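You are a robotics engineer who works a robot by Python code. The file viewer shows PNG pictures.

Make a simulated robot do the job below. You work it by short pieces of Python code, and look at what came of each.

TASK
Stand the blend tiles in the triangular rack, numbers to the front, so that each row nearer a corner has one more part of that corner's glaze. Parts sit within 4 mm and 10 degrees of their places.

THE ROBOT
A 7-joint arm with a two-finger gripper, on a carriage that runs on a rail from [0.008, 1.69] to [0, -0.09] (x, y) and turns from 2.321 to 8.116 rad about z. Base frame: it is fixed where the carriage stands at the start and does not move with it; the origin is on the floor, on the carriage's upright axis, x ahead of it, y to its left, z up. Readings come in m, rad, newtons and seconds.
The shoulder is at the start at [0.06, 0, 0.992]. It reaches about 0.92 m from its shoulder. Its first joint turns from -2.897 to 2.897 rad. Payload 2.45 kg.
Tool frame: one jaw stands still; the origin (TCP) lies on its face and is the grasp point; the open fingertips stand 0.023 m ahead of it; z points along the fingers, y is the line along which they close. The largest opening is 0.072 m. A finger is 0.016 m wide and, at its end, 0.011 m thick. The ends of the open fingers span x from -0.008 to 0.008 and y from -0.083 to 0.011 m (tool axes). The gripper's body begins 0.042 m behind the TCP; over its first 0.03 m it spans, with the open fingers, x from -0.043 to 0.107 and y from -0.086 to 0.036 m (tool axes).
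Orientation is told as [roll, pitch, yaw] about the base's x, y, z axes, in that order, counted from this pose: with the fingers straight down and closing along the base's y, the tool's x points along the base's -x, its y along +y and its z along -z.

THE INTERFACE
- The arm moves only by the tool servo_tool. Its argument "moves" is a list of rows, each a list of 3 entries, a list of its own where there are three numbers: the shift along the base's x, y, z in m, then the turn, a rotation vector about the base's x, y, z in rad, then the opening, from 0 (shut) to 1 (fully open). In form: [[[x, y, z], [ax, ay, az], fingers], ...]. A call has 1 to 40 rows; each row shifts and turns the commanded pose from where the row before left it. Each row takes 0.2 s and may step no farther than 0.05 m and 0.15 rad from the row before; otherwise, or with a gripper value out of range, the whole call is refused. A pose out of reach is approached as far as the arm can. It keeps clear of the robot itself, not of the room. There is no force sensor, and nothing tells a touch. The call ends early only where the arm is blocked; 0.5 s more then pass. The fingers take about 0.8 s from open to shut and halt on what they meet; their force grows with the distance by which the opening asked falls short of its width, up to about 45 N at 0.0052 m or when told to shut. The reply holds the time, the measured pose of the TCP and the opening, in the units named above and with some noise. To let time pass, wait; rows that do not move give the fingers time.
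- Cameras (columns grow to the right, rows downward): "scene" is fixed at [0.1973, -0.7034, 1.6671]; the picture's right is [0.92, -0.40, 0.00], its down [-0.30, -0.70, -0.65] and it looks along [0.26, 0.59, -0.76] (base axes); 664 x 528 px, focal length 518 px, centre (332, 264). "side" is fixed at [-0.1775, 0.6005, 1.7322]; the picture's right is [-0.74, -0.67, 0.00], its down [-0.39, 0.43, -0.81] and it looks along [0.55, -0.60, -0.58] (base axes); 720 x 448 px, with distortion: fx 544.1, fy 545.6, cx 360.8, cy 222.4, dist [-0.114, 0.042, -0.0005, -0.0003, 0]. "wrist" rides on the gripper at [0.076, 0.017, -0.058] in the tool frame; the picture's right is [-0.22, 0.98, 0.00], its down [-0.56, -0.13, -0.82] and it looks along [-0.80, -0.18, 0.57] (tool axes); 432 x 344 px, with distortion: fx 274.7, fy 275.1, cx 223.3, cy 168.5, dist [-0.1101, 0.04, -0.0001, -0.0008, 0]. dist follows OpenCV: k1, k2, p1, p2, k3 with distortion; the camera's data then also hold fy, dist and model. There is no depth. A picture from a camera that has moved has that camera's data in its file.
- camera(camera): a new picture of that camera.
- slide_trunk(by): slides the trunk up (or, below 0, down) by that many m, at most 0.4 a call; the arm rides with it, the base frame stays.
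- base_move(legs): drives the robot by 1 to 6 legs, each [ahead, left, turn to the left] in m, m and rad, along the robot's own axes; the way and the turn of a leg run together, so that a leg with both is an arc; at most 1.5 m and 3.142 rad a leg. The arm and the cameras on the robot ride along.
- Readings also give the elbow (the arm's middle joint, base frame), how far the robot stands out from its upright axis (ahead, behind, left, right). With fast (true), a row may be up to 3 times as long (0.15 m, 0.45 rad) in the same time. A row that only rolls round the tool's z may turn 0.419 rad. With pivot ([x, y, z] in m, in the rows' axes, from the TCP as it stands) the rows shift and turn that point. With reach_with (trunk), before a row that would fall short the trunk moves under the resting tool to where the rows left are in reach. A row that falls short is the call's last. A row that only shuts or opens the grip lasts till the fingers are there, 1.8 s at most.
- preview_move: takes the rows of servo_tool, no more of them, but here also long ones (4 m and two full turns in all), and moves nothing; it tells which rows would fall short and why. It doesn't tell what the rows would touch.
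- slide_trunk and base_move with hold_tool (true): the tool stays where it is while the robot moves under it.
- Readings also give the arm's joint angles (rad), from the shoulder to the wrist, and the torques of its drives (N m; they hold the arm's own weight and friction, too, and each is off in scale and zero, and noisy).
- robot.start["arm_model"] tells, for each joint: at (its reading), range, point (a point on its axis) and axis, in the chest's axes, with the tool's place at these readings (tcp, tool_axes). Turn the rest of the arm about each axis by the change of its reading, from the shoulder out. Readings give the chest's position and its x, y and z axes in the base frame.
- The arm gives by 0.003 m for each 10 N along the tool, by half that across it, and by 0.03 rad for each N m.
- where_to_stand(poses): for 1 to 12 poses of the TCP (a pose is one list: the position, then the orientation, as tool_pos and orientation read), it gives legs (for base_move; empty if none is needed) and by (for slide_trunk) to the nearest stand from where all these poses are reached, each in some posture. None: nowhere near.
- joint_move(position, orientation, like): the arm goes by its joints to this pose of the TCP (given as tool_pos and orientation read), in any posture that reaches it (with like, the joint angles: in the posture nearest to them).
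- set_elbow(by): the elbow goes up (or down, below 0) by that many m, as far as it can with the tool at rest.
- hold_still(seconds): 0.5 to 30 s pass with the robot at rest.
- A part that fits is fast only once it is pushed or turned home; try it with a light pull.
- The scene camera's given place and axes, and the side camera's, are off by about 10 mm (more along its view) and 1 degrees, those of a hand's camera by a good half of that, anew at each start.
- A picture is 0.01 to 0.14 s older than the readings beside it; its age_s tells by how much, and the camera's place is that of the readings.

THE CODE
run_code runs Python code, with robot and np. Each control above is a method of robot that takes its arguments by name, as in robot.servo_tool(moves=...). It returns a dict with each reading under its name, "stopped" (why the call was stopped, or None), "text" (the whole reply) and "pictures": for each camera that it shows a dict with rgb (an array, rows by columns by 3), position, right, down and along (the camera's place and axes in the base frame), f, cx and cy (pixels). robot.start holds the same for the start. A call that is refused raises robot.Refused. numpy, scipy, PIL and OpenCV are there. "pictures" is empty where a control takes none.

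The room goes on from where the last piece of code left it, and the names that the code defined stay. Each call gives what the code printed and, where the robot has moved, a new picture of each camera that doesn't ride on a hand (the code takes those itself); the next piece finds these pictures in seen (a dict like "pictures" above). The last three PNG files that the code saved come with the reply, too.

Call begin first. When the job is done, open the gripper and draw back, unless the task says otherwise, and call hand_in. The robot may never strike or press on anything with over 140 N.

Request:
begin()

```text
The code runs in /workdir/runs/start0.
t: 0.0
tool_pos: [0.3387, 0.2167, 1.1835]
orientation: [0.002, 0.001, 0.0]
gripper_width: 0.0721
joint angles: [-0.674, -0.026, -0.01, 1.817, -0.48, 1.613, 0.182]
joint torques: [0.69, -8.38, 0.74, -8.47, -0.05, -0.06, 0.09]
elbow: [0.0822, 0.0165, 1.3995]
trunk travel left (down, up): [-0.475, 0.115]
robot x, y, heading: [0.0026, -0.0024, -0.0]
stands out: [0.389, 0.228, 1.901, 0.3]
chest position: [-0.0, 0.0003, 0.9923]
chest axes: [[1.0, 0.0, 0.0], [0.0, 1.0, 0.0], [0.0, 0.0, 1.0]]
at 0 s; pictures: scene, side
```

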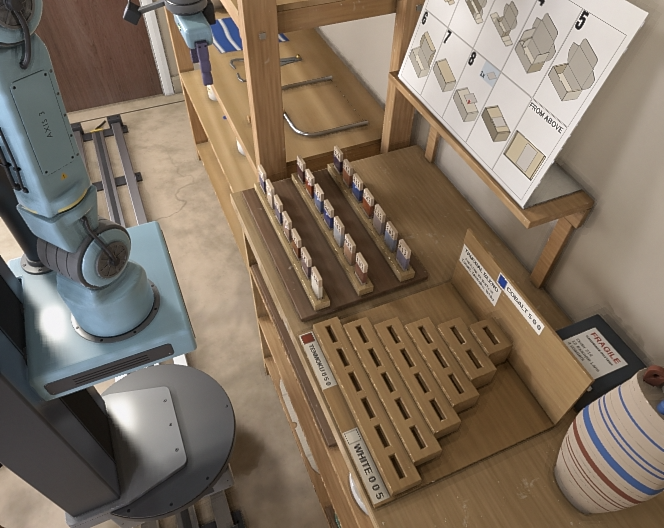

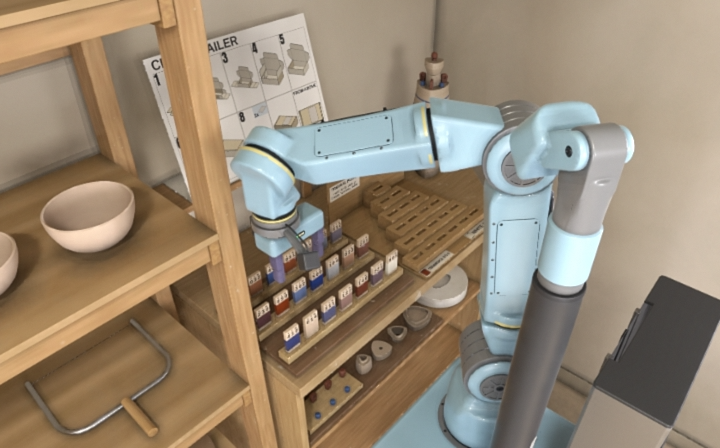

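```python
import cv2, json
from PIL import Image
print({k:v for k,v in robot.start.items() if k not in('pictures',)})
for k,p in robot.start['pictures'].items():
    print(k,{a:b for a,b in p.items() if a!='rgb'})
def save(name,rgb,s=1,crop=None):
    im=rgb
    if crop: im=im[crop[1]:crop[3],crop[0]:crop[2]]
    im=cv2.resize(np.ascontiguousarray(im),None,fx=s,fy=s,interpolation=cv2.INTER_CUBIC)
    Image.fromarray(im).save(name)
save('a.png',robot.start['pictures']['scene']['rgb'],3,(220,120,620,528))
save('b.png',robot.start['pictures']['side']['rgb'],4,(220,150,500,400))
r=robot.camera(camera='wrist')
w=r['pictures']['wrist']
print({a:b for a,b in w.items() if a!='rgb'})
save('c.png',w['rgb'],2)
```

```text
{'stopped': None, 'text': 't: 0.0\ntool_pos: [0.3387, 0.2167, 1.1835]\norientation: [0.002, 0.001, 0.0]\ngripper_width: 0.0721\njoint angles: [-0.674, -0.026, -0.01, 1.817, -0.48, 1.613, 0.182]\njoint torques: [0.69, -8.38, 0.74, -8.47, -0.05, -0.06, 0.09]\nelbow: [0.0822, 0.0165, 1.3995]\ntrunk travel left (down, up): [-0.475, 0.115]\nrobot x, y, heading: [0.0026, -0.0024, -0.0]\nstands out: [0.389, 0.228, 1.901, 0.3]\nchest position: [-0.0, 0.0003, 0.9923]\nchest axes: [[1.0, 0.0, 0.0], [0.0, 1.0, 0.0], [0.0, 0.0, 1.0]]', 't': 0.0, 'tool_pos': [0.3387, 0.2167, 1.1835], 'orientation': [0.002, 0.001, 0.0], 'gripper_width': 0.0721, 'joint angles': [-0.674, -0.026, -0.01, 1.817, -0.48, 1.613, 0.182], 'joint torques': [0.69, -8.38, 0.74, -8.47, -0.05, -0.06, 0.09], 'elbow': [0.0822, 0.0165, 1.3995], 'trunk travel left (down, up)': [-0.475, 0.115], 'robot x, y, heading': [0.0026, -0.0024, -0.0], 'stands out': [0.389, 0.228, 1.901, 0.3], 'chest position': [-0.0, 0.0003, 0.9923], 'chest axes': [[1.0, 0.0, 0.0], [0.0, 1.0, 0.0], [0.0, 0.0, 1.0]], 'arm_model': {'at': [-0.67317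, -0.02618, -0.01117, 1.81689, -0.48066, 1.61321, 0.18151], 'range': [[-2.86234, 2.86234], [-1.46608, 2.05949], [-2.56563, 2.56563], [0.03491, 2.56563], [-2.86234, 2.86234], [-2.86234, 2.86234], [-3.00197, 3.00197]], 'point': [[0.06, 0.0, -0.1684], [0.06, 0.0, 0.0], [0.0575, -0.002, 0.1217], [0.0819, 0.0169, 0.4067], [0.1683, 0.0843, 0.4215], [0.3379, 0.2165, 0.3734], [0.3379, 0.2165, 0.3034]], 'axis': [[0.0, 0.0, -1.0], [-0.6235, 0.7818, 0.0], [-0.0205, -0.0163, 0.9997], [-0.6147, 0.7887, 0.0003], [0.7697, 0.6, -0.2181], [-0.1559, 0.8521, -0.4997], [-0.0001, 0.0006, -1.0]], 'slides': [False, False, False, False, False, False, False], 'tcp': [0.3379, 0.2166, 0.1918], 'tool_axes': [[-1.0, 0.0005, 0.0001], [0.0005, 1.0, 0.0006], [-0.0001, 0.0006, -1.0]]}}
scene {'position': array([ 0.1973, -0.7034,  1.6671]), 'right': array([ 0.9173, -0.3982,  0.    ]), 'down': array([-0.3036, -0.6993, -0.6472]), 'along': array([ 0.2577,  0.5937, -0.7623]), 'f': 517.8, 'cx': 332.0, 'cy': 264.0, 'age_s': 0.019}
wrist {'position': array([0.2618, 0.2338, 1.2407]), 'right': array([0.2175, 0.976 , 0.0013]), 'down': array([ 0.5592, -0.1257,  0.8195]), 'along': array([ 0.8   , -0.1776, -0.5731]), 'f': 274.7, 'cx': 223.3, 'cy': 168.5, 'fy': 275.1, 'dist': array([-1.101e-01,  4.000e-02, -1.000e-04, -8.000e-04,  0.000e+00]), 'model': 'radial', 'age_s': 0.027}
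side {'position': array([-0.1775,  0.6005,  1.7322]), 'right': array([-0.7412, -0.6713,  0.    ]), 'down': array([-0.3919,  0.4326, -0.8119]), 'along': array([ 0.5451, -0.6018, -0.5837]), 'f': 544.1, 'cx': 360.8, 'cy': 222.4, 'fy': 545.6, 'dist': array([-0.114 ,  0.042 , -0.0005, -0.0003,  0.    ]), 'model': 'radial', 'age_s': 0.045}
{'position': array([0.2618, 0.2338, 1.2407]), 'right': array([0.2175, 0.976 , 0.0013]), 'down': array([ 0.5592, -0.1257,  0.8195]), 'along': array([ 0.8   , -0.1776, -0.5731]), 'f': 274.7, 'cx': 223.3, 'cy': 168.5, 'fy': 275.1, 'dist': array([-1.101e-01,  4.000e-02, -1.000e-04, -8.000e-04,  0.000e+00]), 'model': 'radial', 'age_s': 0.027}
at 0 s; pictures: a.png, b.png, c.png
```

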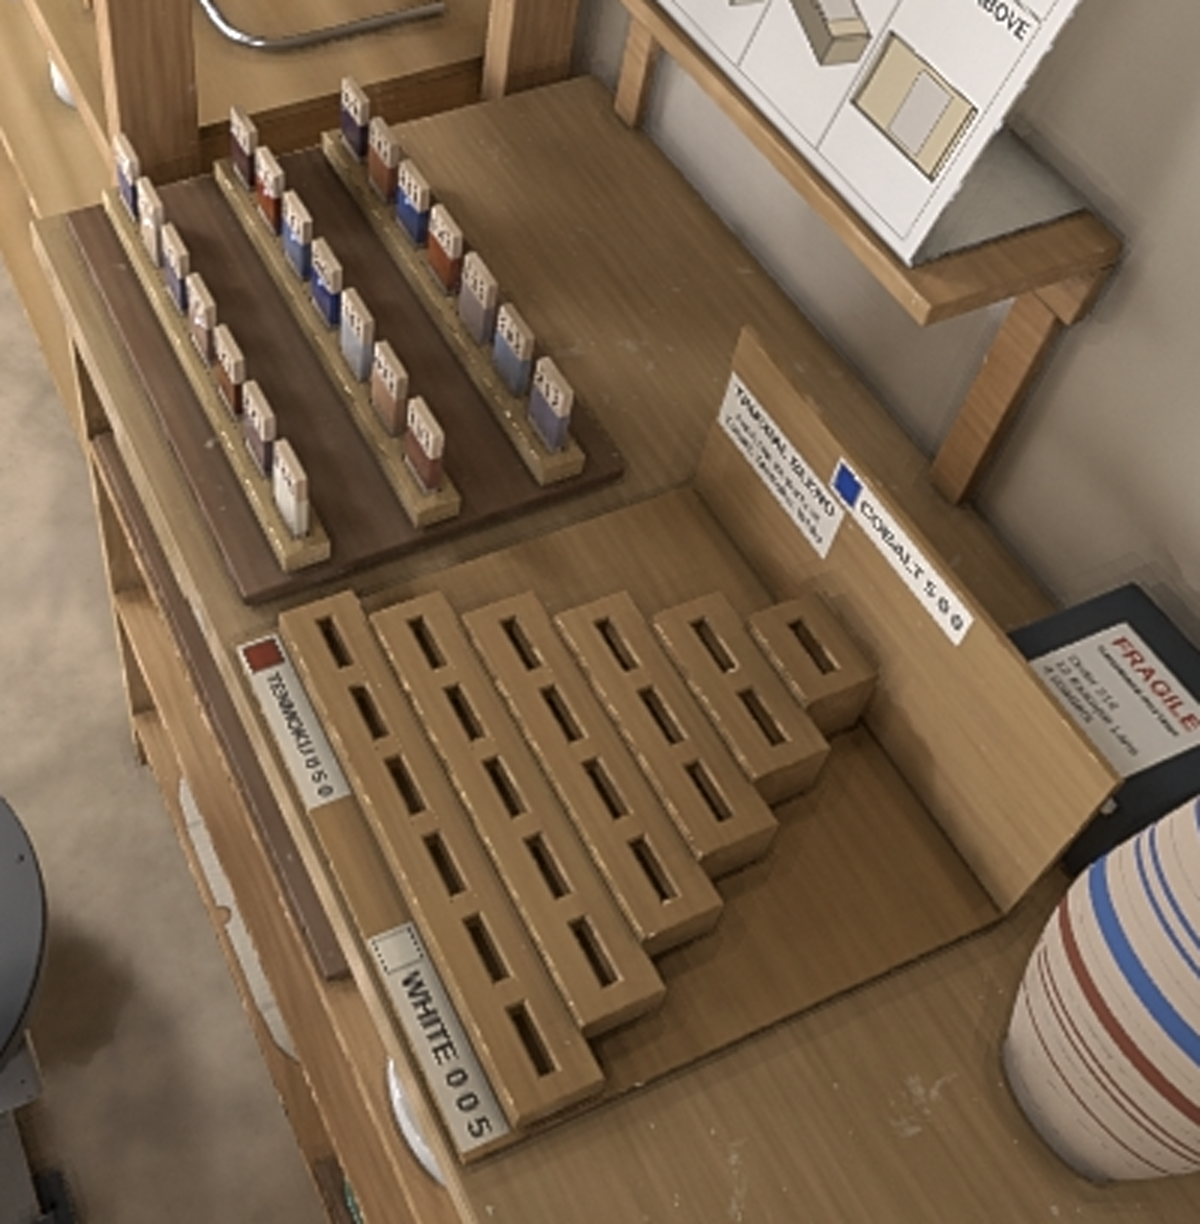

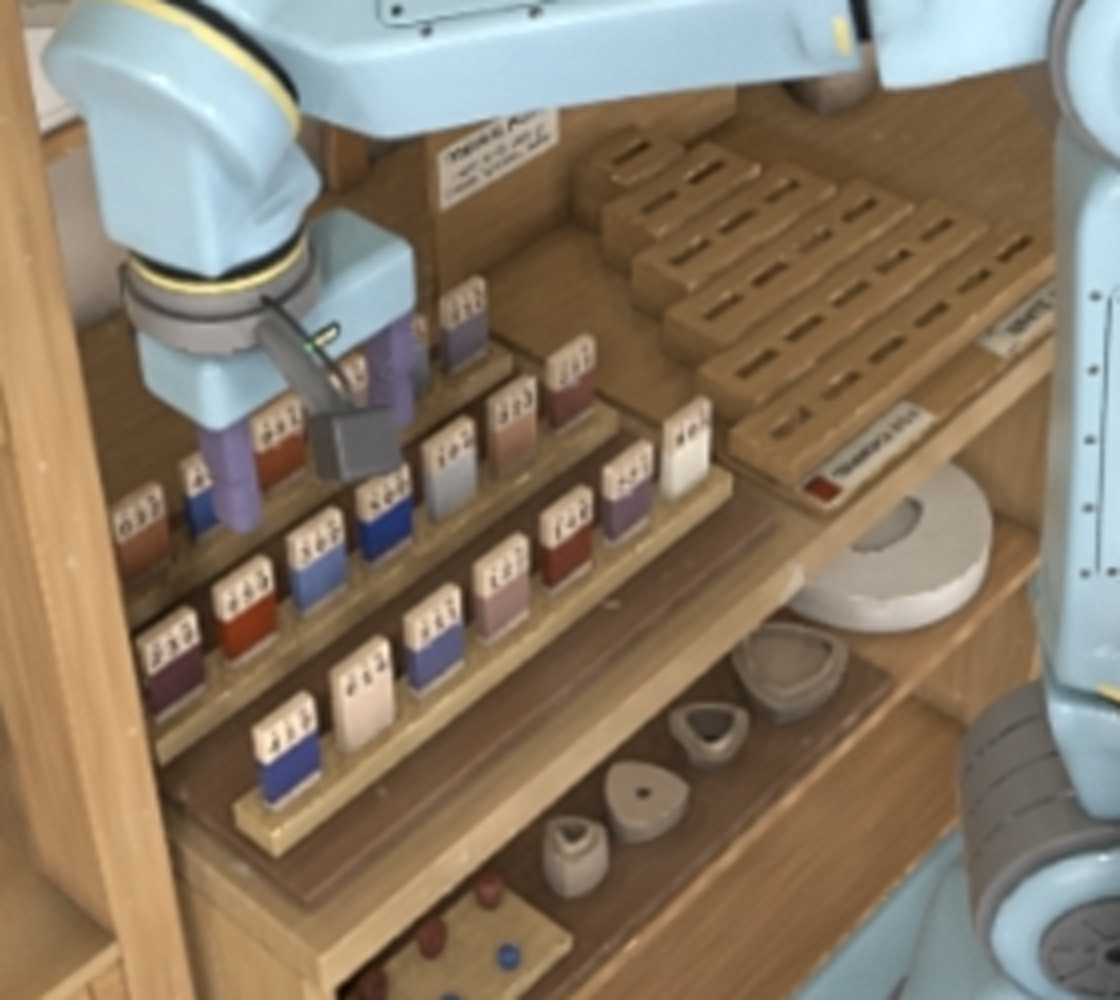

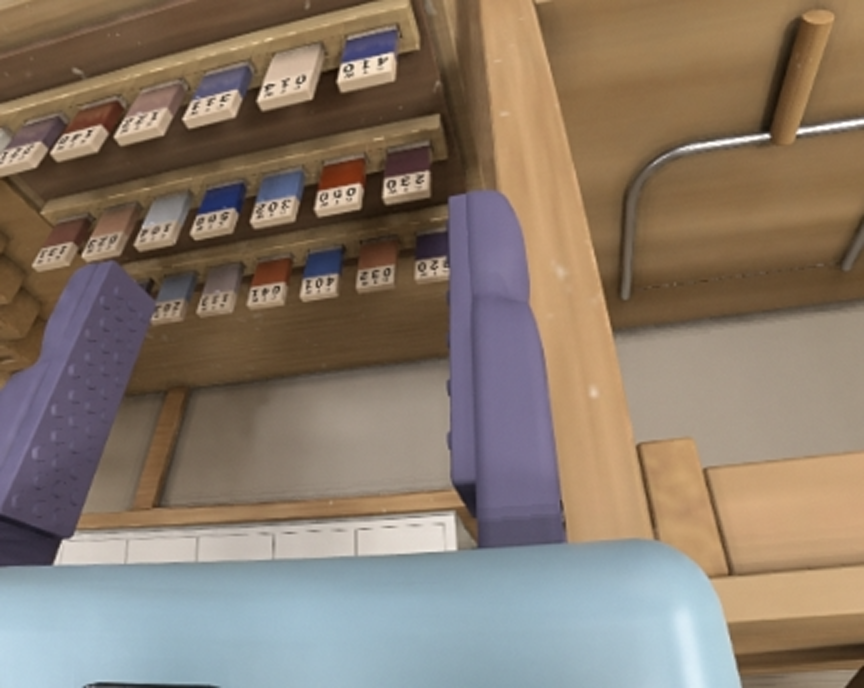

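```python
def camK(c):
    K=np.array([[c['f'],0,c['cx']],[0,c.get('fy',c['f']),c['cy']],[0,0,1.]])
    d=np.array(c.get('dist',np.zeros(5)),float)
    return K,d
def camR(c):
    return np.array([c['right'],c['down'],c['along']],float)
def ray(c,uv):
    K,d=camK(c)
    p=cv2.undistortPointsIter(np.array(uv,float).reshape(-1,1,2),K,d,None,None,(3,50,1e-9)).reshape(-1,2)
    v=np.c_[p,np.ones(len(p))]@camR(c)
    return v/np.linalg.norm(v,axis=1,keepdims=True)
def proj(c,P):
    K,d=camK(c)
    P=np.array(P,float).reshape(-1,3)
    Q=(P-np.array(c['position']))@camR(c).T
    x=Q[:,0]/Q[:,2];y=Q[:,1]/Q[:,2];r2=x*x+y*y
    k=1+d[0]*r2+d[1]*r2*r2+d[4]*r2**3
    xd=x*k+2*d[2]*x*y+d[3]*(r2+2*x*x); yd=y*k+d[2]*(r2+2*y*y)+2*d[3]*x*y
    return np.c_[K[0,0]*xd+K[0,2],K[1,1]*yd+K[1,2]]
def tri(obs):
    A=np.zeros((3,3));b=np.zeros(3)
    for c,uv in obs:
        v=ray(c,uv)[0];M=np.eye(3)-np.outer(v,v);A+=M;b+=M@np.array(c['position'])
    P=np.linalg.solve(A,b)
    return P,[np.round(proj(c,P)[0]-uv,1) for c,uv in obs]
def onz(c,uv,z):
    v=ray(c,uv);o=np.array(c['position'])
    return o+v*((z-o[2])/v[:,2:3])
sc=robot.start['pictures']['scene'];sd=robot.start['pictures']['side']
S=lambda x,y:(220+(x+.5)/3-.5,120+(y+.5)/3-.5)
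D=lambda x,y:(220+(x+.5)/4-.5,150+(y+.5)/4-.5)
print('005 top',tri([(sc,S(289,447)),(sd,D(686,406))]))
print('410 top',tri([(sc,S(124,141)),(sd,D(284,705)),(w,(367/2,87/2))]))
print('131 top',tri([(sc,S(425,405)),(sd,D(570,344)),(w,(52/2,266/2))]))
print('212 top',tri([(sc,S(552,366)),(sd,D(462,286))]))
print('slot 050',tri([(sc,S(335,642)),(sd,D(790,425))]))
print('slot 005',tri([(sc,S(531,1040)),(sd,D(1013,247))]))
print('slot 500',tri([(sc,S(812,647)),(sd,D(632,152))]))
```

```text
005 top (array([ 0.40859157, -0.15312416,  0.96545008]), [array([ 1.7, -1.8]), array([1.5, 1.1])])
410 top (array([0.40759634, 0.15471909, 0.96492138]), [array([ 0.9, -1.4]), array([-0.1,  1.7]), array([-2.8, -0.1])])
131 top (array([ 0.49888837, -0.15013292,  0.95682898]), [array([ 1.4, -0.9]), array([-0.2,  3.8]), array([-3.4,  3.3])])
212 top (array([ 0.58487215, -0.1538689 ,  0.96182561]), [array([ 1.8, -2.1]), array([1.5, 1.4])])
slot 050 (array([ 0.39928407, -0.24743364,  0.89814032]), [array([ 2.8, -2.7]), array([2.3, 1.5])])
slot 005 (array([ 0.39756989, -0.49612101,  0.90141084]), [array([ 4.4, -4.5]), array([2.9, 1.6])])
slot 500 (array([ 0.63551227, -0.37496295,  0.93101006]), [array([ 3.2, -3.6]), array([2.1, 2. ])])
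at 0 s; pictures: none, as the robot has not moved
```

```python
from scipy.spatial.transform import Rotation as Rot
R0=np.diag([-1.,1,-1])
def Rof(o): return Rot.from_euler('xyz',o).as_matrix()@R0
cmd={'p':np.array([0.3379,0.2168,1.1840]),'R':Rof([0,0,0]),'g':1.0}
last={}
def rows_to(p=None,o=None,g=None,step=0.04,astep=0.12,st=None):
    st=st or cmd
    p=st['p'] if p is None else np.array(p,float)
    R=st['R'] if o is None else Rof(o)
    g=st['g'] if g is None else g
    d=p-st['p'];rv=Rot.from_matrix(R@st['R'].T).as_rotvec()
    n=int(max(1,np.ceil(np.linalg.norm(d)/step),np.ceil(np.linalg.norm(rv)/astep)))
    rows=[[list(map(float,d/n)),list(map(float,rv/n)),float(g)] for i in range(n)]
    st['p']=p.copy();st['R']=R;st['g']=g
    return rows
def run(rows,quiet=False):
    global last
    r=robot.servo_tool(moves=rows);last=r
    if r['stopped'] or not quiet:
        print('t',r['t'],'pos',r['tool_pos'],'err mm',np.round((np.array(r['tool_pos'])-cmd['p'])*1e3,1),'o',r['orientation'],'w',r['gripper_width'],'STOP' if r['stopped'] else '',r['stopped'] or '')
    return r
def go(p=None,o=None,g=None,step=0.04,quiet=False):
    return run(rows_to(p,o,g,step),quiet)
shots=[]
def snap(name=None,s=2):
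    r=robot.camera(camera='wrist');c=dict(r['pictures']['wrist'])
    c['r']={k:v for k,v in r.items() if k not in('pictures','text')}
    c['cmd']={k:np.copy(v) for k,v in cmd.items()}
    shots.append(c)
    if name: save(name,c['rgb'][::-1,::-1],s)
    return c
r=go([0.34,0.08,1.18]);print(r['text'])
r=go([0.38,0.08,1.08]);c=snap('a.png',3);print(c['r'])
r=go([0.38,-0.07,1.08]);snap('b.png',3)
r=go([0.42,-0.35,1.08]);snap('c.png',3);print(r['text'])
```

```text
t 1.3 pos [0.3415, 0.0802, 1.1795] err mm [ 1.5  0.2 -0.5] o [0.004, 0.001, 0.0] w 0.0721  
t: 1.3
tool_pos: [0.3415, 0.0802, 1.1795]
orientation: [0.004, 0.001, 0.0]
gripper_width: 0.0721
joint angles: [-0.515, -0.178, -0.197, 1.977, -0.508, 1.599, -0.147]
joint torques: [0.64, -4.51, 1.29, -8.87, -0.21, -0.02, 0.11]
elbow: [0.0318, -0.0237, 1.3998]
joints allow a turn about the tool's z of: [3.316, -2.967]
trunk travel left (down, up): [-0.475, 0.115]
robot x, y, heading: [0.0026, -0.0024, -0.0]
stands out: [0.39, 0.228, 1.901, 0.3]
chest position: [0.0001, 0.0005, 0.9923]
chest axes: [[1.0, 0.0, -0.0001], [0.0, 1.0, -0.0002], [0.0001, 0.0002, 1.0]]
t 2.4 pos [0.3789, 0.0814, 1.0833] err mm [-1.1  1.4  3.3] o [0.004, 0.003, 0.0] w 0.0721  
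{'stopped': None, 'taken': ''}
t 3.6 pos [0.3804, -0.0695, 1.0758] err mm [ 0.4  0.5 -4.2] o [0.003, -0.001, 0.0] w 0.0721  
t 5.6 pos [0.4214, -0.3481, 1.0812] err mm [1.4 1.9 1.2] o [0.002, -0.001, 0.0] w 0.0721  
t: 5.6
tool_pos: [0.4214, -0.3481, 1.0812]
orientation: [0.002, -0.001, 0.0]
gripper_width: 0.0721
joint angles: [0.318, 0.452, -0.649, 1.581, -0.124, 1.431, -1.431]
joint torques: [0.52, -17.04, -2.09, -7.79, 0.02, -0.31, 0.12]
elbow: [0.2457, -0.0887, 1.3447]
joints allow a turn about the tool's z of: [5.934, -1.745]
trunk travel left (down, up): [-0.475, 0.115]
robot x, y, heading: [0.0026, -0.0024, -0.0]
stands out: [0.481, 0.228, 1.901, 0.435]
chest position: [-0.0002, 0.0006, 0.992]
chest axes: [[1.0, 0.0, 0.0002], [0.0, 1.0, -0.0003], [-0.0002, 0.0003, 1.0]]
at 6 s; pictures: scene, side, a.png, b.png, c.png
```

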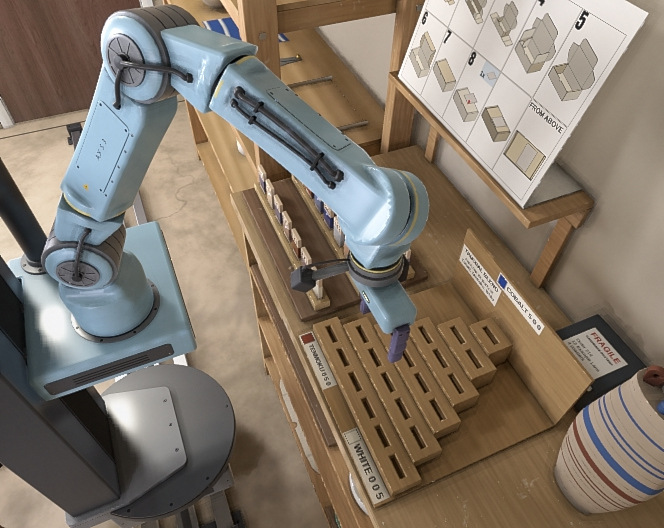

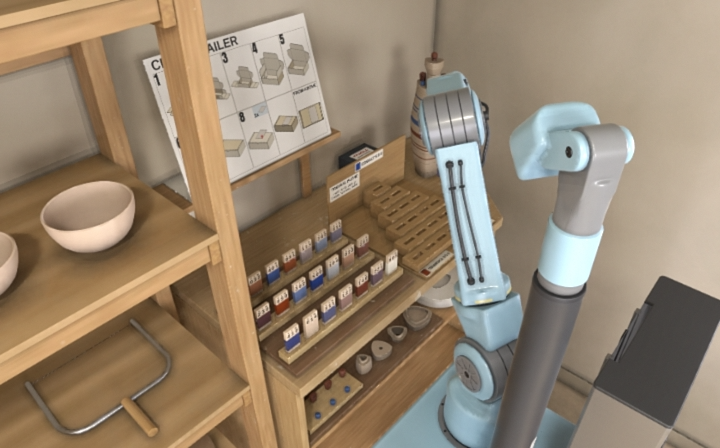

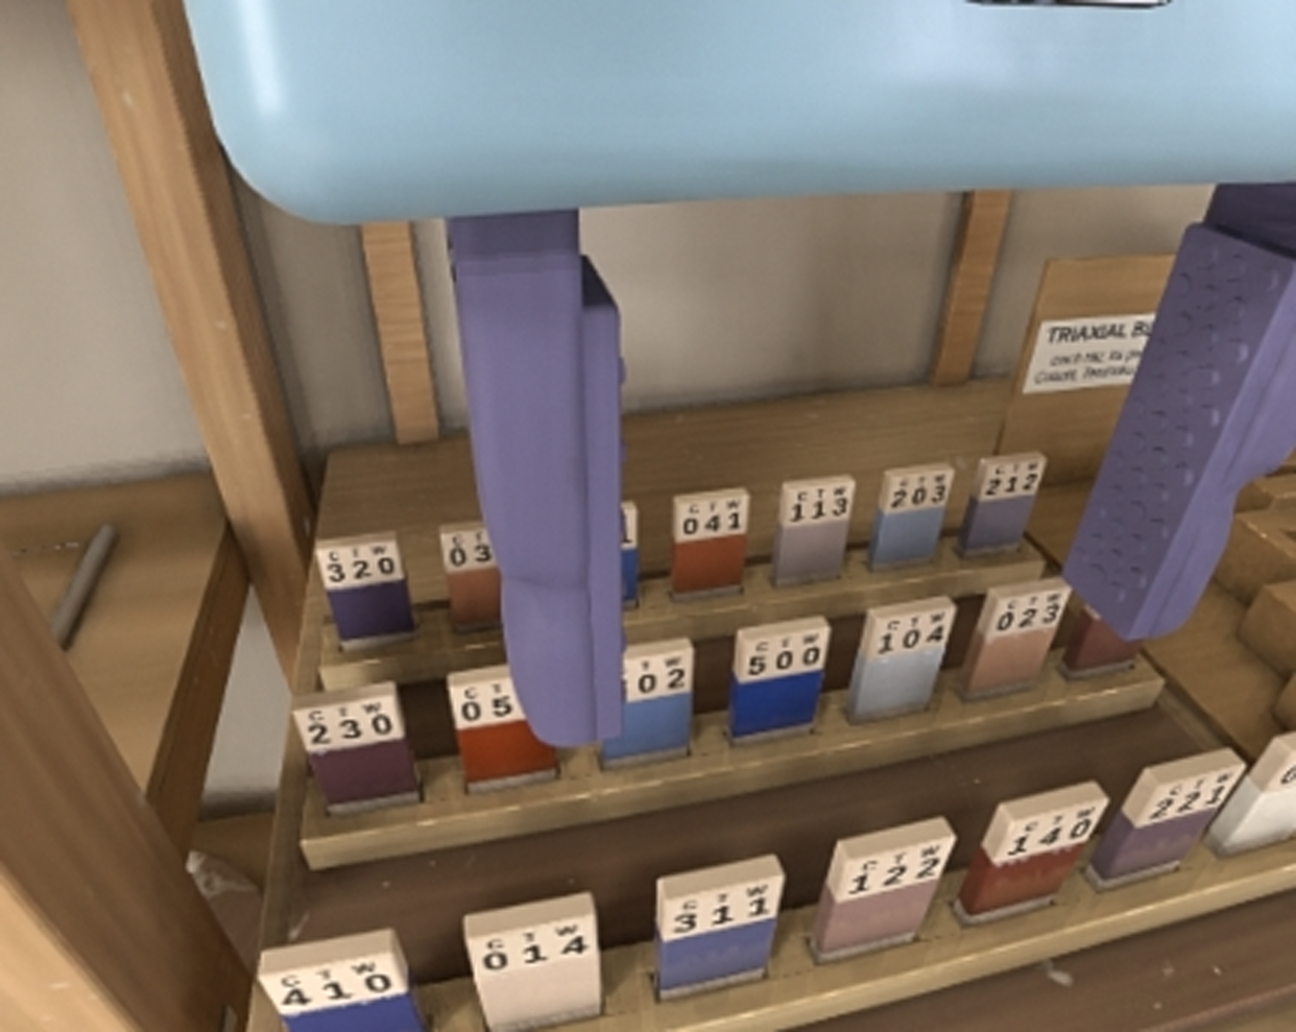

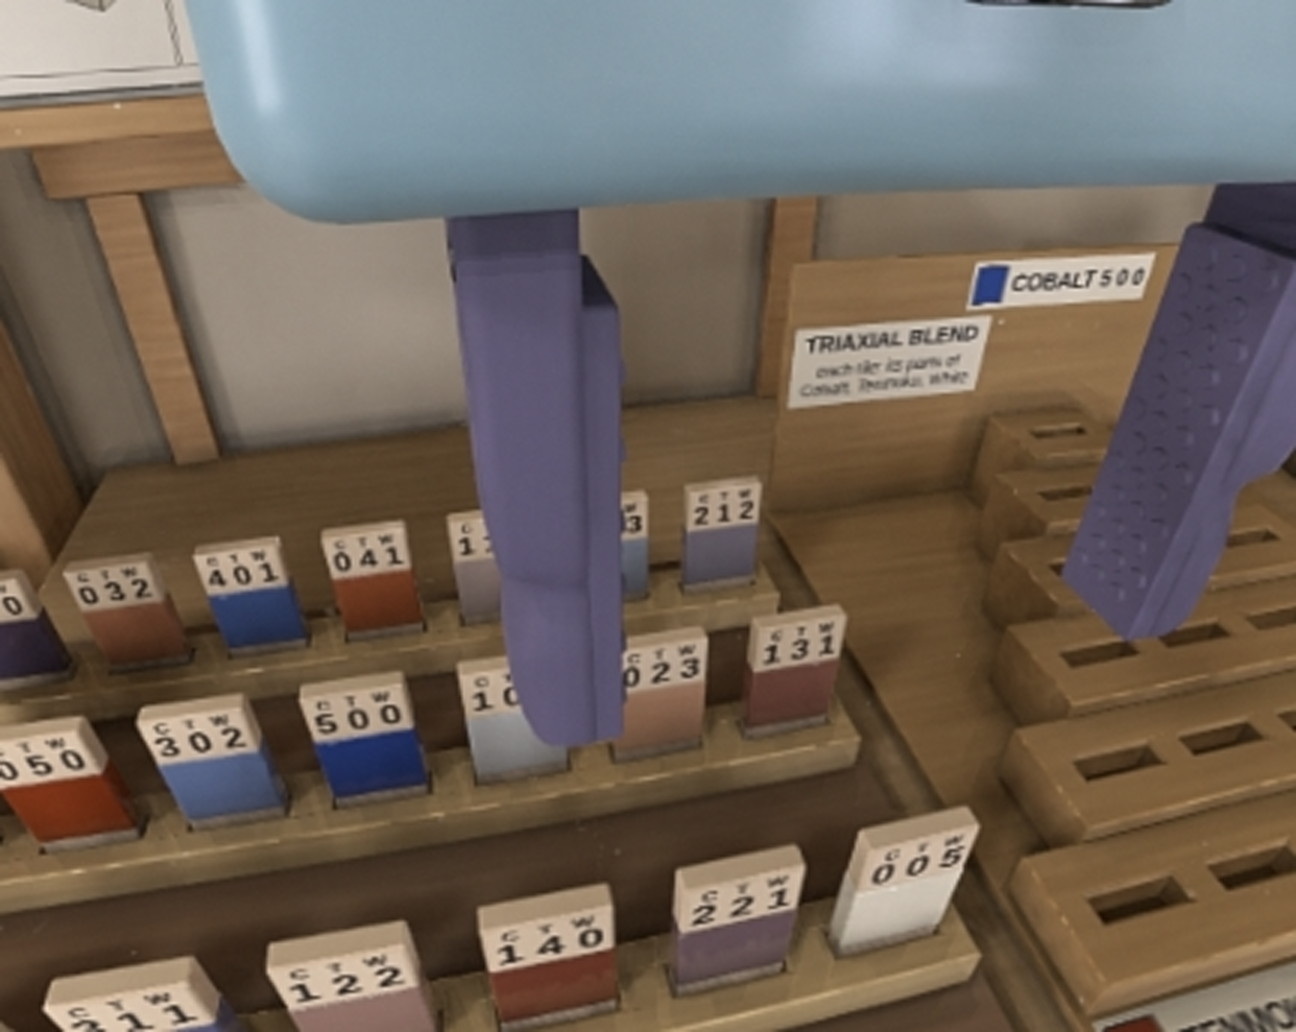

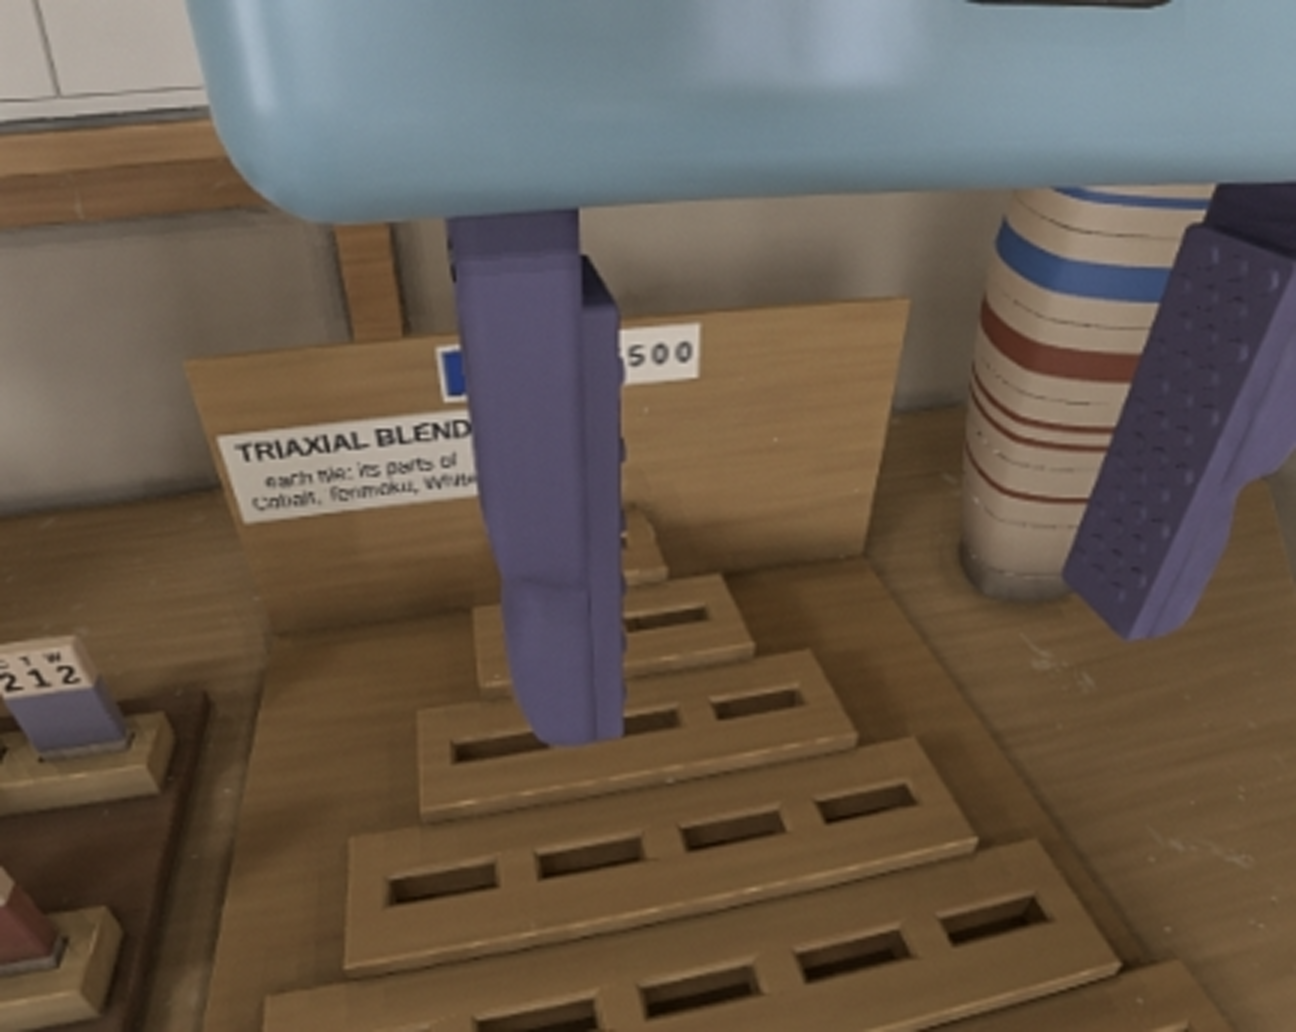

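```python
P=[]
for i in range(8):
    r=robot.hold_still(seconds=0.5);c=snap()
    print(r['t'],r['tool_pos'],r['orientation'],r['gripper_width'],np.round(c['position'],4),np.round(c['along'],4),r['joint angles'])
print(robot.camera(camera='wrist').keys(), robot.camera(camera='wrist')['text'])
print([m for m in dir(robot) if not m.startswith('_')])
```

```text
6.1 [0.4216, -0.3481, 1.0809] [0.0, 0.001, 0.0] 0.0721 [ 0.3446 -0.3323  1.1394] [ 0.7999 -0.1773 -0.5733] [0.318, 0.45, -0.649, 1.583, -0.122, 1.428, -1.429]
6.6 [0.4216, -0.348, 1.0809] [0.0, 0.001, 0.0] 0.0721 [ 0.3446 -0.3322  1.1394] [ 0.7999 -0.1773 -0.5733] [0.316, 0.45, -0.649, 1.583, -0.122, 1.428, -1.429]
7.1 [0.4216, -0.348, 1.0809] [0.0, 0.001, 0.0] 0.0721 [ 0.3446 -0.3322  1.1394] [ 0.7999 -0.1774 -0.5733] [0.316, 0.45, -0.649, 1.583, -0.122, 1.428, -1.429]
7.6 [0.4216, -0.348, 1.0809] [0.0, 0.001, 0.0] 0.0721 [ 0.3446 -0.3322  1.1394] [ 0.7999 -0.1774 -0.5733] [0.316, 0.45, -0.649, 1.583, -0.122, 1.428, -1.429]
8.1 [0.4216, -0.348, 1.0809] [0.0, 0.001, 0.0] 0.0721 [ 0.3446 -0.3322  1.1394] [ 0.7999 -0.1774 -0.5733] [0.316, 0.45, -0.649, 1.583, -0.122, 1.428, -1.429]
8.6 [0.4216, -0.348, 1.0809] [0.0, 0.001, 0.0] 0.0721 [ 0.3446 -0.3322  1.1394] [ 0.7999 -0.1774 -0.5733] [0.316, 0.45, -0.649, 1.583, -0.122, 1.428, -1.429]
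9.1 [0.4216, -0.348, 1.0809] [0.0, 0.001, 0.0] 0.0721 [ 0.3446 -0.3322  1.1394] [ 0.7999 -0.1774 -0.5733] [0.316, 0.45, -0.649, 1.583, -0.122, 1.428, -1.429]
9.6 [0.4216, -0.348, 1.0809] [0.0, 0.001, 0.0] 0.0721 [ 0.3446 -0.3322  1.1394] [ 0.7999 -0.1774 -0.5733] [0.316, 0.45, -0.649, 1.583, -0.122, 1.428, -1.429]
dict_keys(['stopped', 'text', 'taken', 'pictures']) taken
['Refused', 'start']
at 10 s; pictures: scene, side
```

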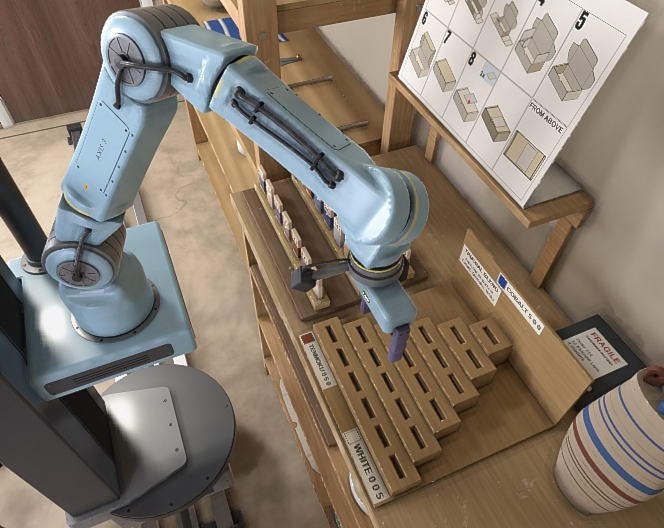

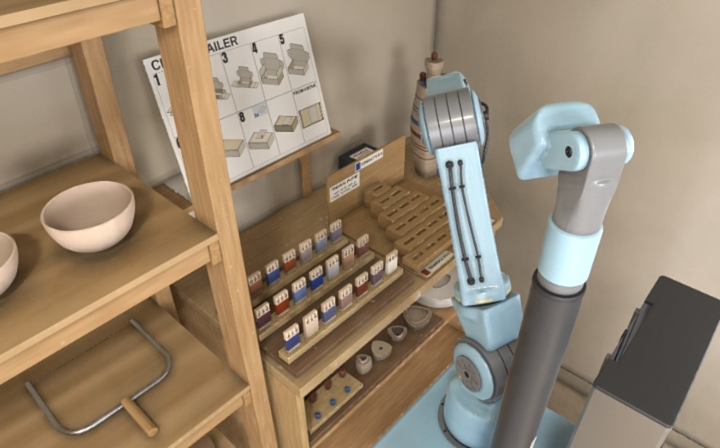

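```python
def still(s=0.5):
    global last
    last=robot.hold_still(seconds=s);return last
def view(p,o,name=None,quiet=True):
    r=go(p,o,quiet=True)
    if r['stopped']: raise Exception(r['stopped'])
    r=still();c=snap(name);c['tp']=np.array(r['tool_pos']);c['to']=np.array(r['orientation']);c['gw']=r['gripper_width'];c['q']=r['joint angles']
    print(len(shots)-1,np.round((c['tp']-cmd['p'])*1e3,1),np.round(c['to']-np.array(o),3),r['elbow'],r['chest position'])
    return c
shots.clear()
V=[([0.40,-0.33,1.03],[0,0,0]),
([0.36,-0.27,1.00],[0,0,0]),
([0.36,-0.36,1.00],[0,0,0]),
([0.36,-0.44,1.00],[0,0,0]),
([0.40,-0.42,1.03],[0,0.35,0.4]),
([0.44,-0.35,1.05],[0,0.5,0.0]),
([0.42,-0.27,1.04],[0,0.35,-0.45]),
([0.48,-0.33,1.02],[0.25,0.2,0]),
([0.48,-0.36,1.02],[-0.25,0.2,0]),
([0.52,-0.34,1.00],[0,0,0]),
([0.45,-0.38,1.00],[0,0,0.6]),
([0.45,-0.30,1.00],[0,0,0]),
]
for p,o in V: view(p,o)
def sheet(name,idx,cols=3,s=1):
    ims=[np.ascontiguousarray(shots[i]['rgb'][::-1,::-1]) for i in idx]
    for im,i in zip(ims,idx): cv2.putText(im,str(i),(5,25),0,0.8,(255,0,0),2)
    while len(ims)%cols: ims.append(ims[0]*0)
    save(name,np.vstack([np.hstack(ims[i:i+cols]) for i in range(0,len(ims),cols)]),s)
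sheet('a.png',list(range(12)))
```

```text
0 [-0.2 -0.7  1.5] [0.    0.001 0.   ] [0.2396, -0.0788, 1.3472] [-0.0, 0.0003, 0.992]
1 [ 0.1  0.7 -0.7] [0.    0.001 0.   ] [0.2083, -0.0522, 1.3674] [-0.0, 0.0003, 0.992]
2 [-0.4 -2.5 -1.3] [0.    0.    0.002] [0.242, -0.1031, 1.3409] [-0.0, 0.0003, 0.9928]
3 [-0.6 -0.7  0.1] [0.    0.    0.002] [0.2644, -0.1548, 1.3098] [-0.0, 0.0003, 0.9921]
4 [-1.4  1.   1.3] [-0.001 -0.002 -0.007] [0.3027, -0.1243, 1.2976] [-0.0, 0.0003, 0.9921]
5 [-0.9 -0.4 -0.7] [-0.001  0.001  0.   ] [0.339, -0.0964, 1.2743] [-0.0, 0.0003, 0.9921]
6 [-1.  -1.   0.2] [-0.001 -0.002 -0.003] [0.3052, -0.0408, 1.3155] [-0.0, 0.0003, 0.9927]
7 [-0.8 -0.9 -1.8] [ 0.002 -0.001  0.   ] [0.3293, -0.1237, 1.2729] [-0.0, 0.0003, 0.9927]
8 [-0.8  0.2  1.2] [ 0.006 -0.001  0.001] [0.3349, -0.0609, 1.2875] [-0.0, 0.0003, 0.9926]
9 [1.9 1.  0.9] [-0.002  0.005 -0.001] [0.3308, -0.0954, 1.282] [-0.0, 0.0003, 0.9926]
10 [-0.5 -1.6 -1.1] [0.002 0.001 0.004] [0.2797, -0.1306, 1.3091] [-0.0, 0.0003, 0.9923]
11 [0.2 0.9 0.8] [0.002 0.001 0.001] [0.2809, -0.0651, 1.329] [-0.0, 0.0003, 0.9922]
at 30 s; pictures: scene, side, a.png
```

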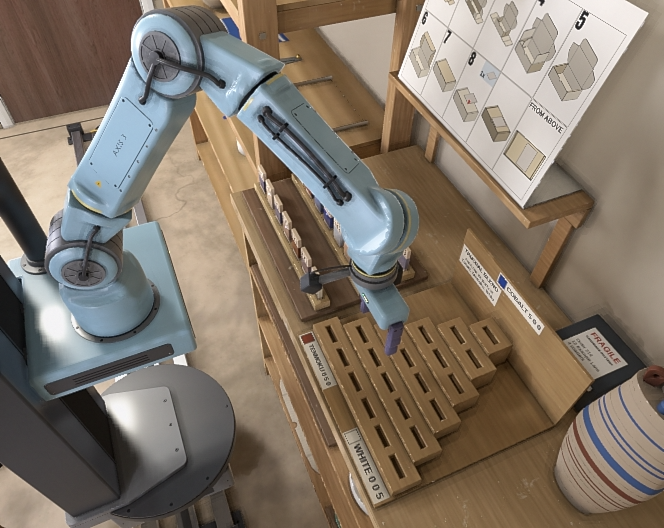

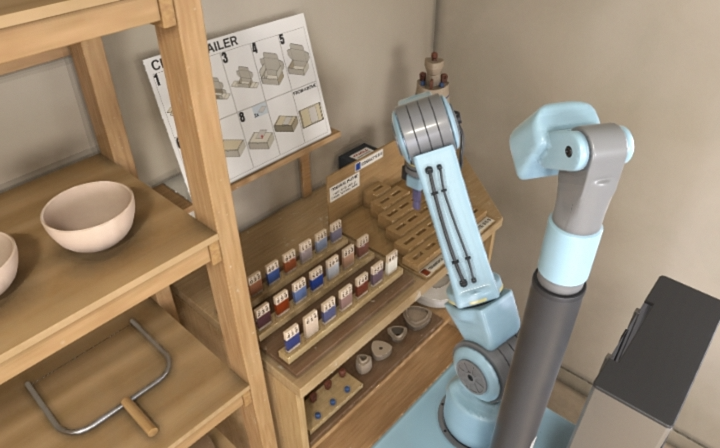

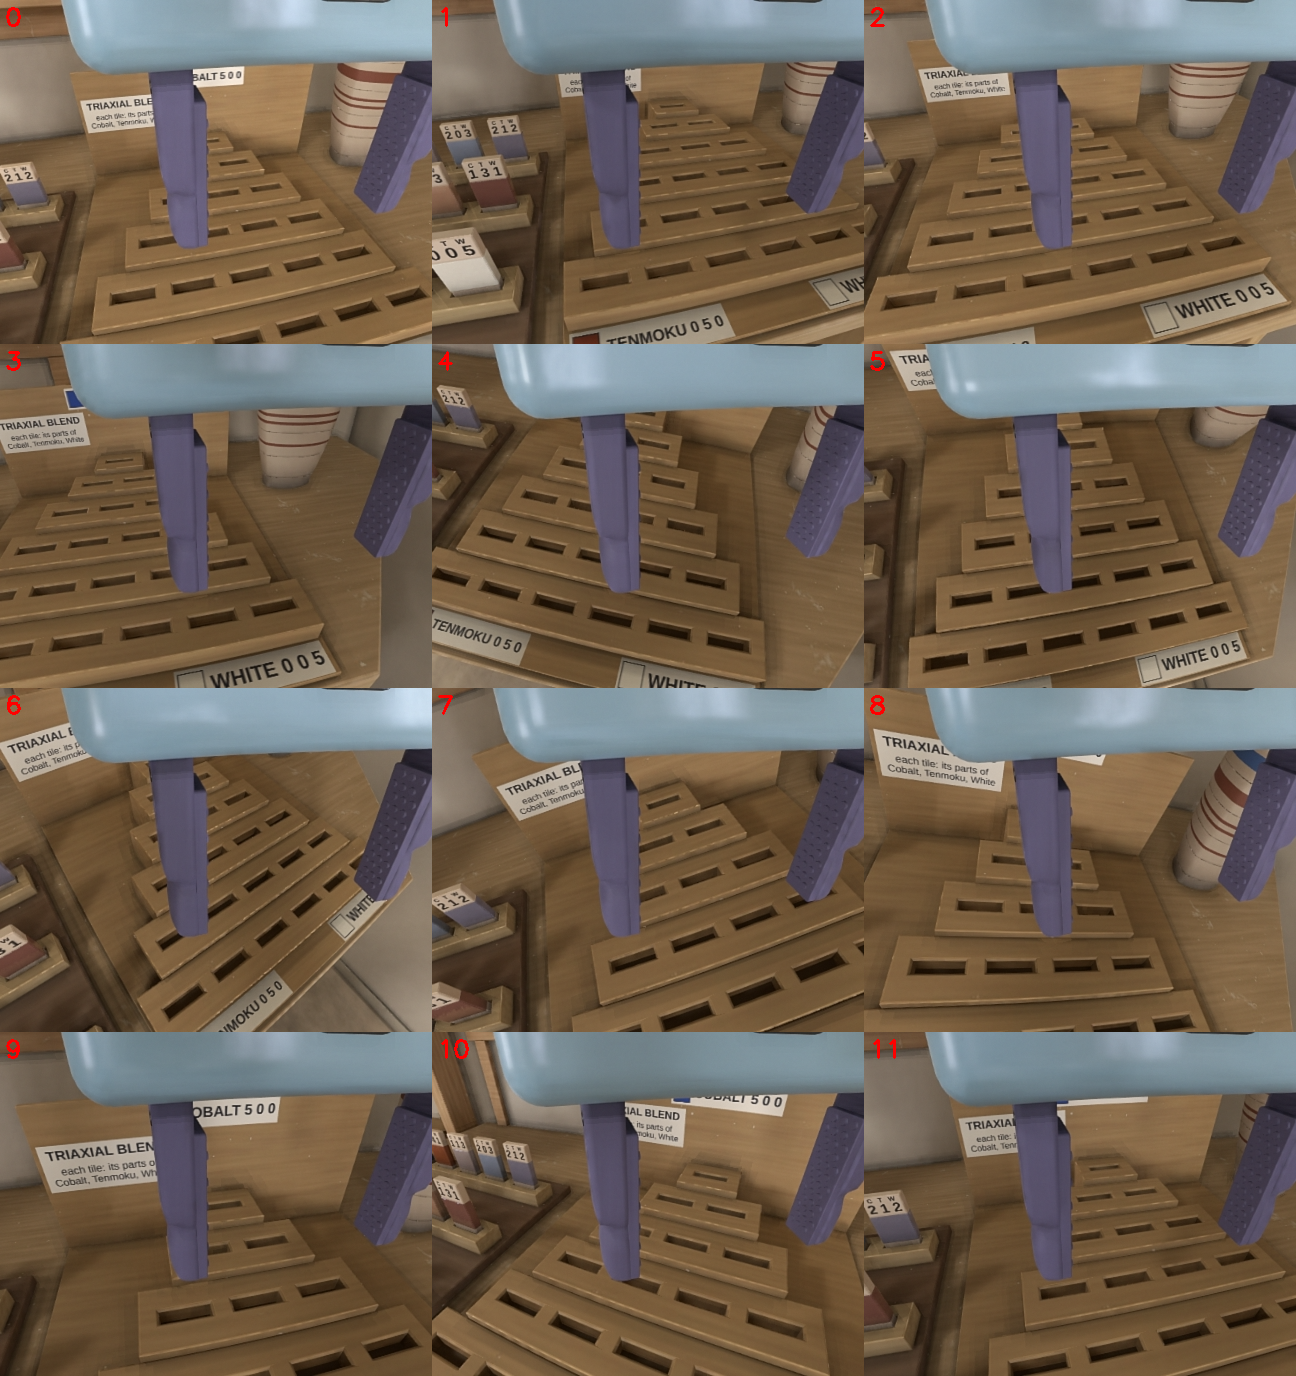

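```python
go([0.42,-0.28,1.05],[0,0,0],quiet=True)
V=[([0.37,-0.14,1.03],[0,0,0]),
([0.35,-0.04,1.02],[0,0,0]),
([0.35,0.05,1.02],[0,0,0]),
([0.33,0.13,1.02],[0,0,0]),
([0.36,0.06,1.05],[0,0.2,0.5]),
([0.44,0.07,1.03],[0,0,0.0]),
([0.50,0.07,1.03],[0,0,0.3]),
([0.52,-0.03,1.03],[0,0,0.0]),
([0.44,-0.02,1.06],[0,0.5,0.0]),
([0.44,-0.02,1.04],[0,0.2,-0.5]),
([0.44,-0.12,1.03],[0,0.0,0.0]),
([0.52,-0.13,1.03],[0,0.0,0.0]),
]
for p,o in V: view(p,o)
sheet('a.png',list(range(12,24)))
```

```text
12 [ 1.1 -2.1  0. ] [0.002 0.001 0.001] [0.133, -0.0089, 1.3924] [-0.0, 0.0003, 0.9922]
13 [1.5 0.5 0.4] [0.002 0.001 0.001] [0.094, -0.0077, 1.3964] [-0.0, 0.0003, 0.9922]
14 [-0.6 -0.3 -1. ] [0.002 0.001 0.001] [0.0949, 0.0044, 1.3977] [-0.0, 0.0003, 0.9922]
15 [-1.4 -1.7  0. ] [0.002 0.001 0.001] [0.0919, 0.0191, 1.3983] [-0.0, 0.0003, 0.9922]
16 [ 0.4 -1.1 -0.5] [-0.003 -0.002  0.003] [0.1197, 0.0197, 1.3946] [-0.0, 0.0003, 0.9922]
17 [ 0.1 -0.4  1.3] [-0.003  0.003 -0.001] [0.1654, 0.0484, 1.382] [-0.0, 0.0003, 0.9922]
18 [1.9 0.5 0.3] [-0.001  0.004 -0.003] [0.2082, 0.0617, 1.3636] [-0.0, 0.0003, 0.9922]
19 [-2.9  1.7  3.5] [-0.001  0.001  0.001] [0.2324, 0.0425, 1.3549] [-0.0, 0.0003, 0.9918]
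20 [0.4 0.7 0.4] [-0.001  0.003 -0.006] [0.2361, 0.0436, 1.3555] [-0.0, 0.0003, 0.9918]
21 [-1.2 -1.9  1.1] [ 0.003  0.004 -0.002] [0.1966, 0.0356, 1.3717] [-0.0, 0.0003, 0.992]
22 [ 0.9 -2.8  0.2] [ 0.001  0.    -0.001] [0.1899, 0.005, 1.3794] [-0.0, 0.0003, 0.992]
23 [ 1.1  0.5 -2.8] [0.001 0.    0.   ] [0.2583, 0.0079, 1.3469] [-0.0, 0.0003, 0.992]
at 51 s; pictures: scene, side, a.png
```

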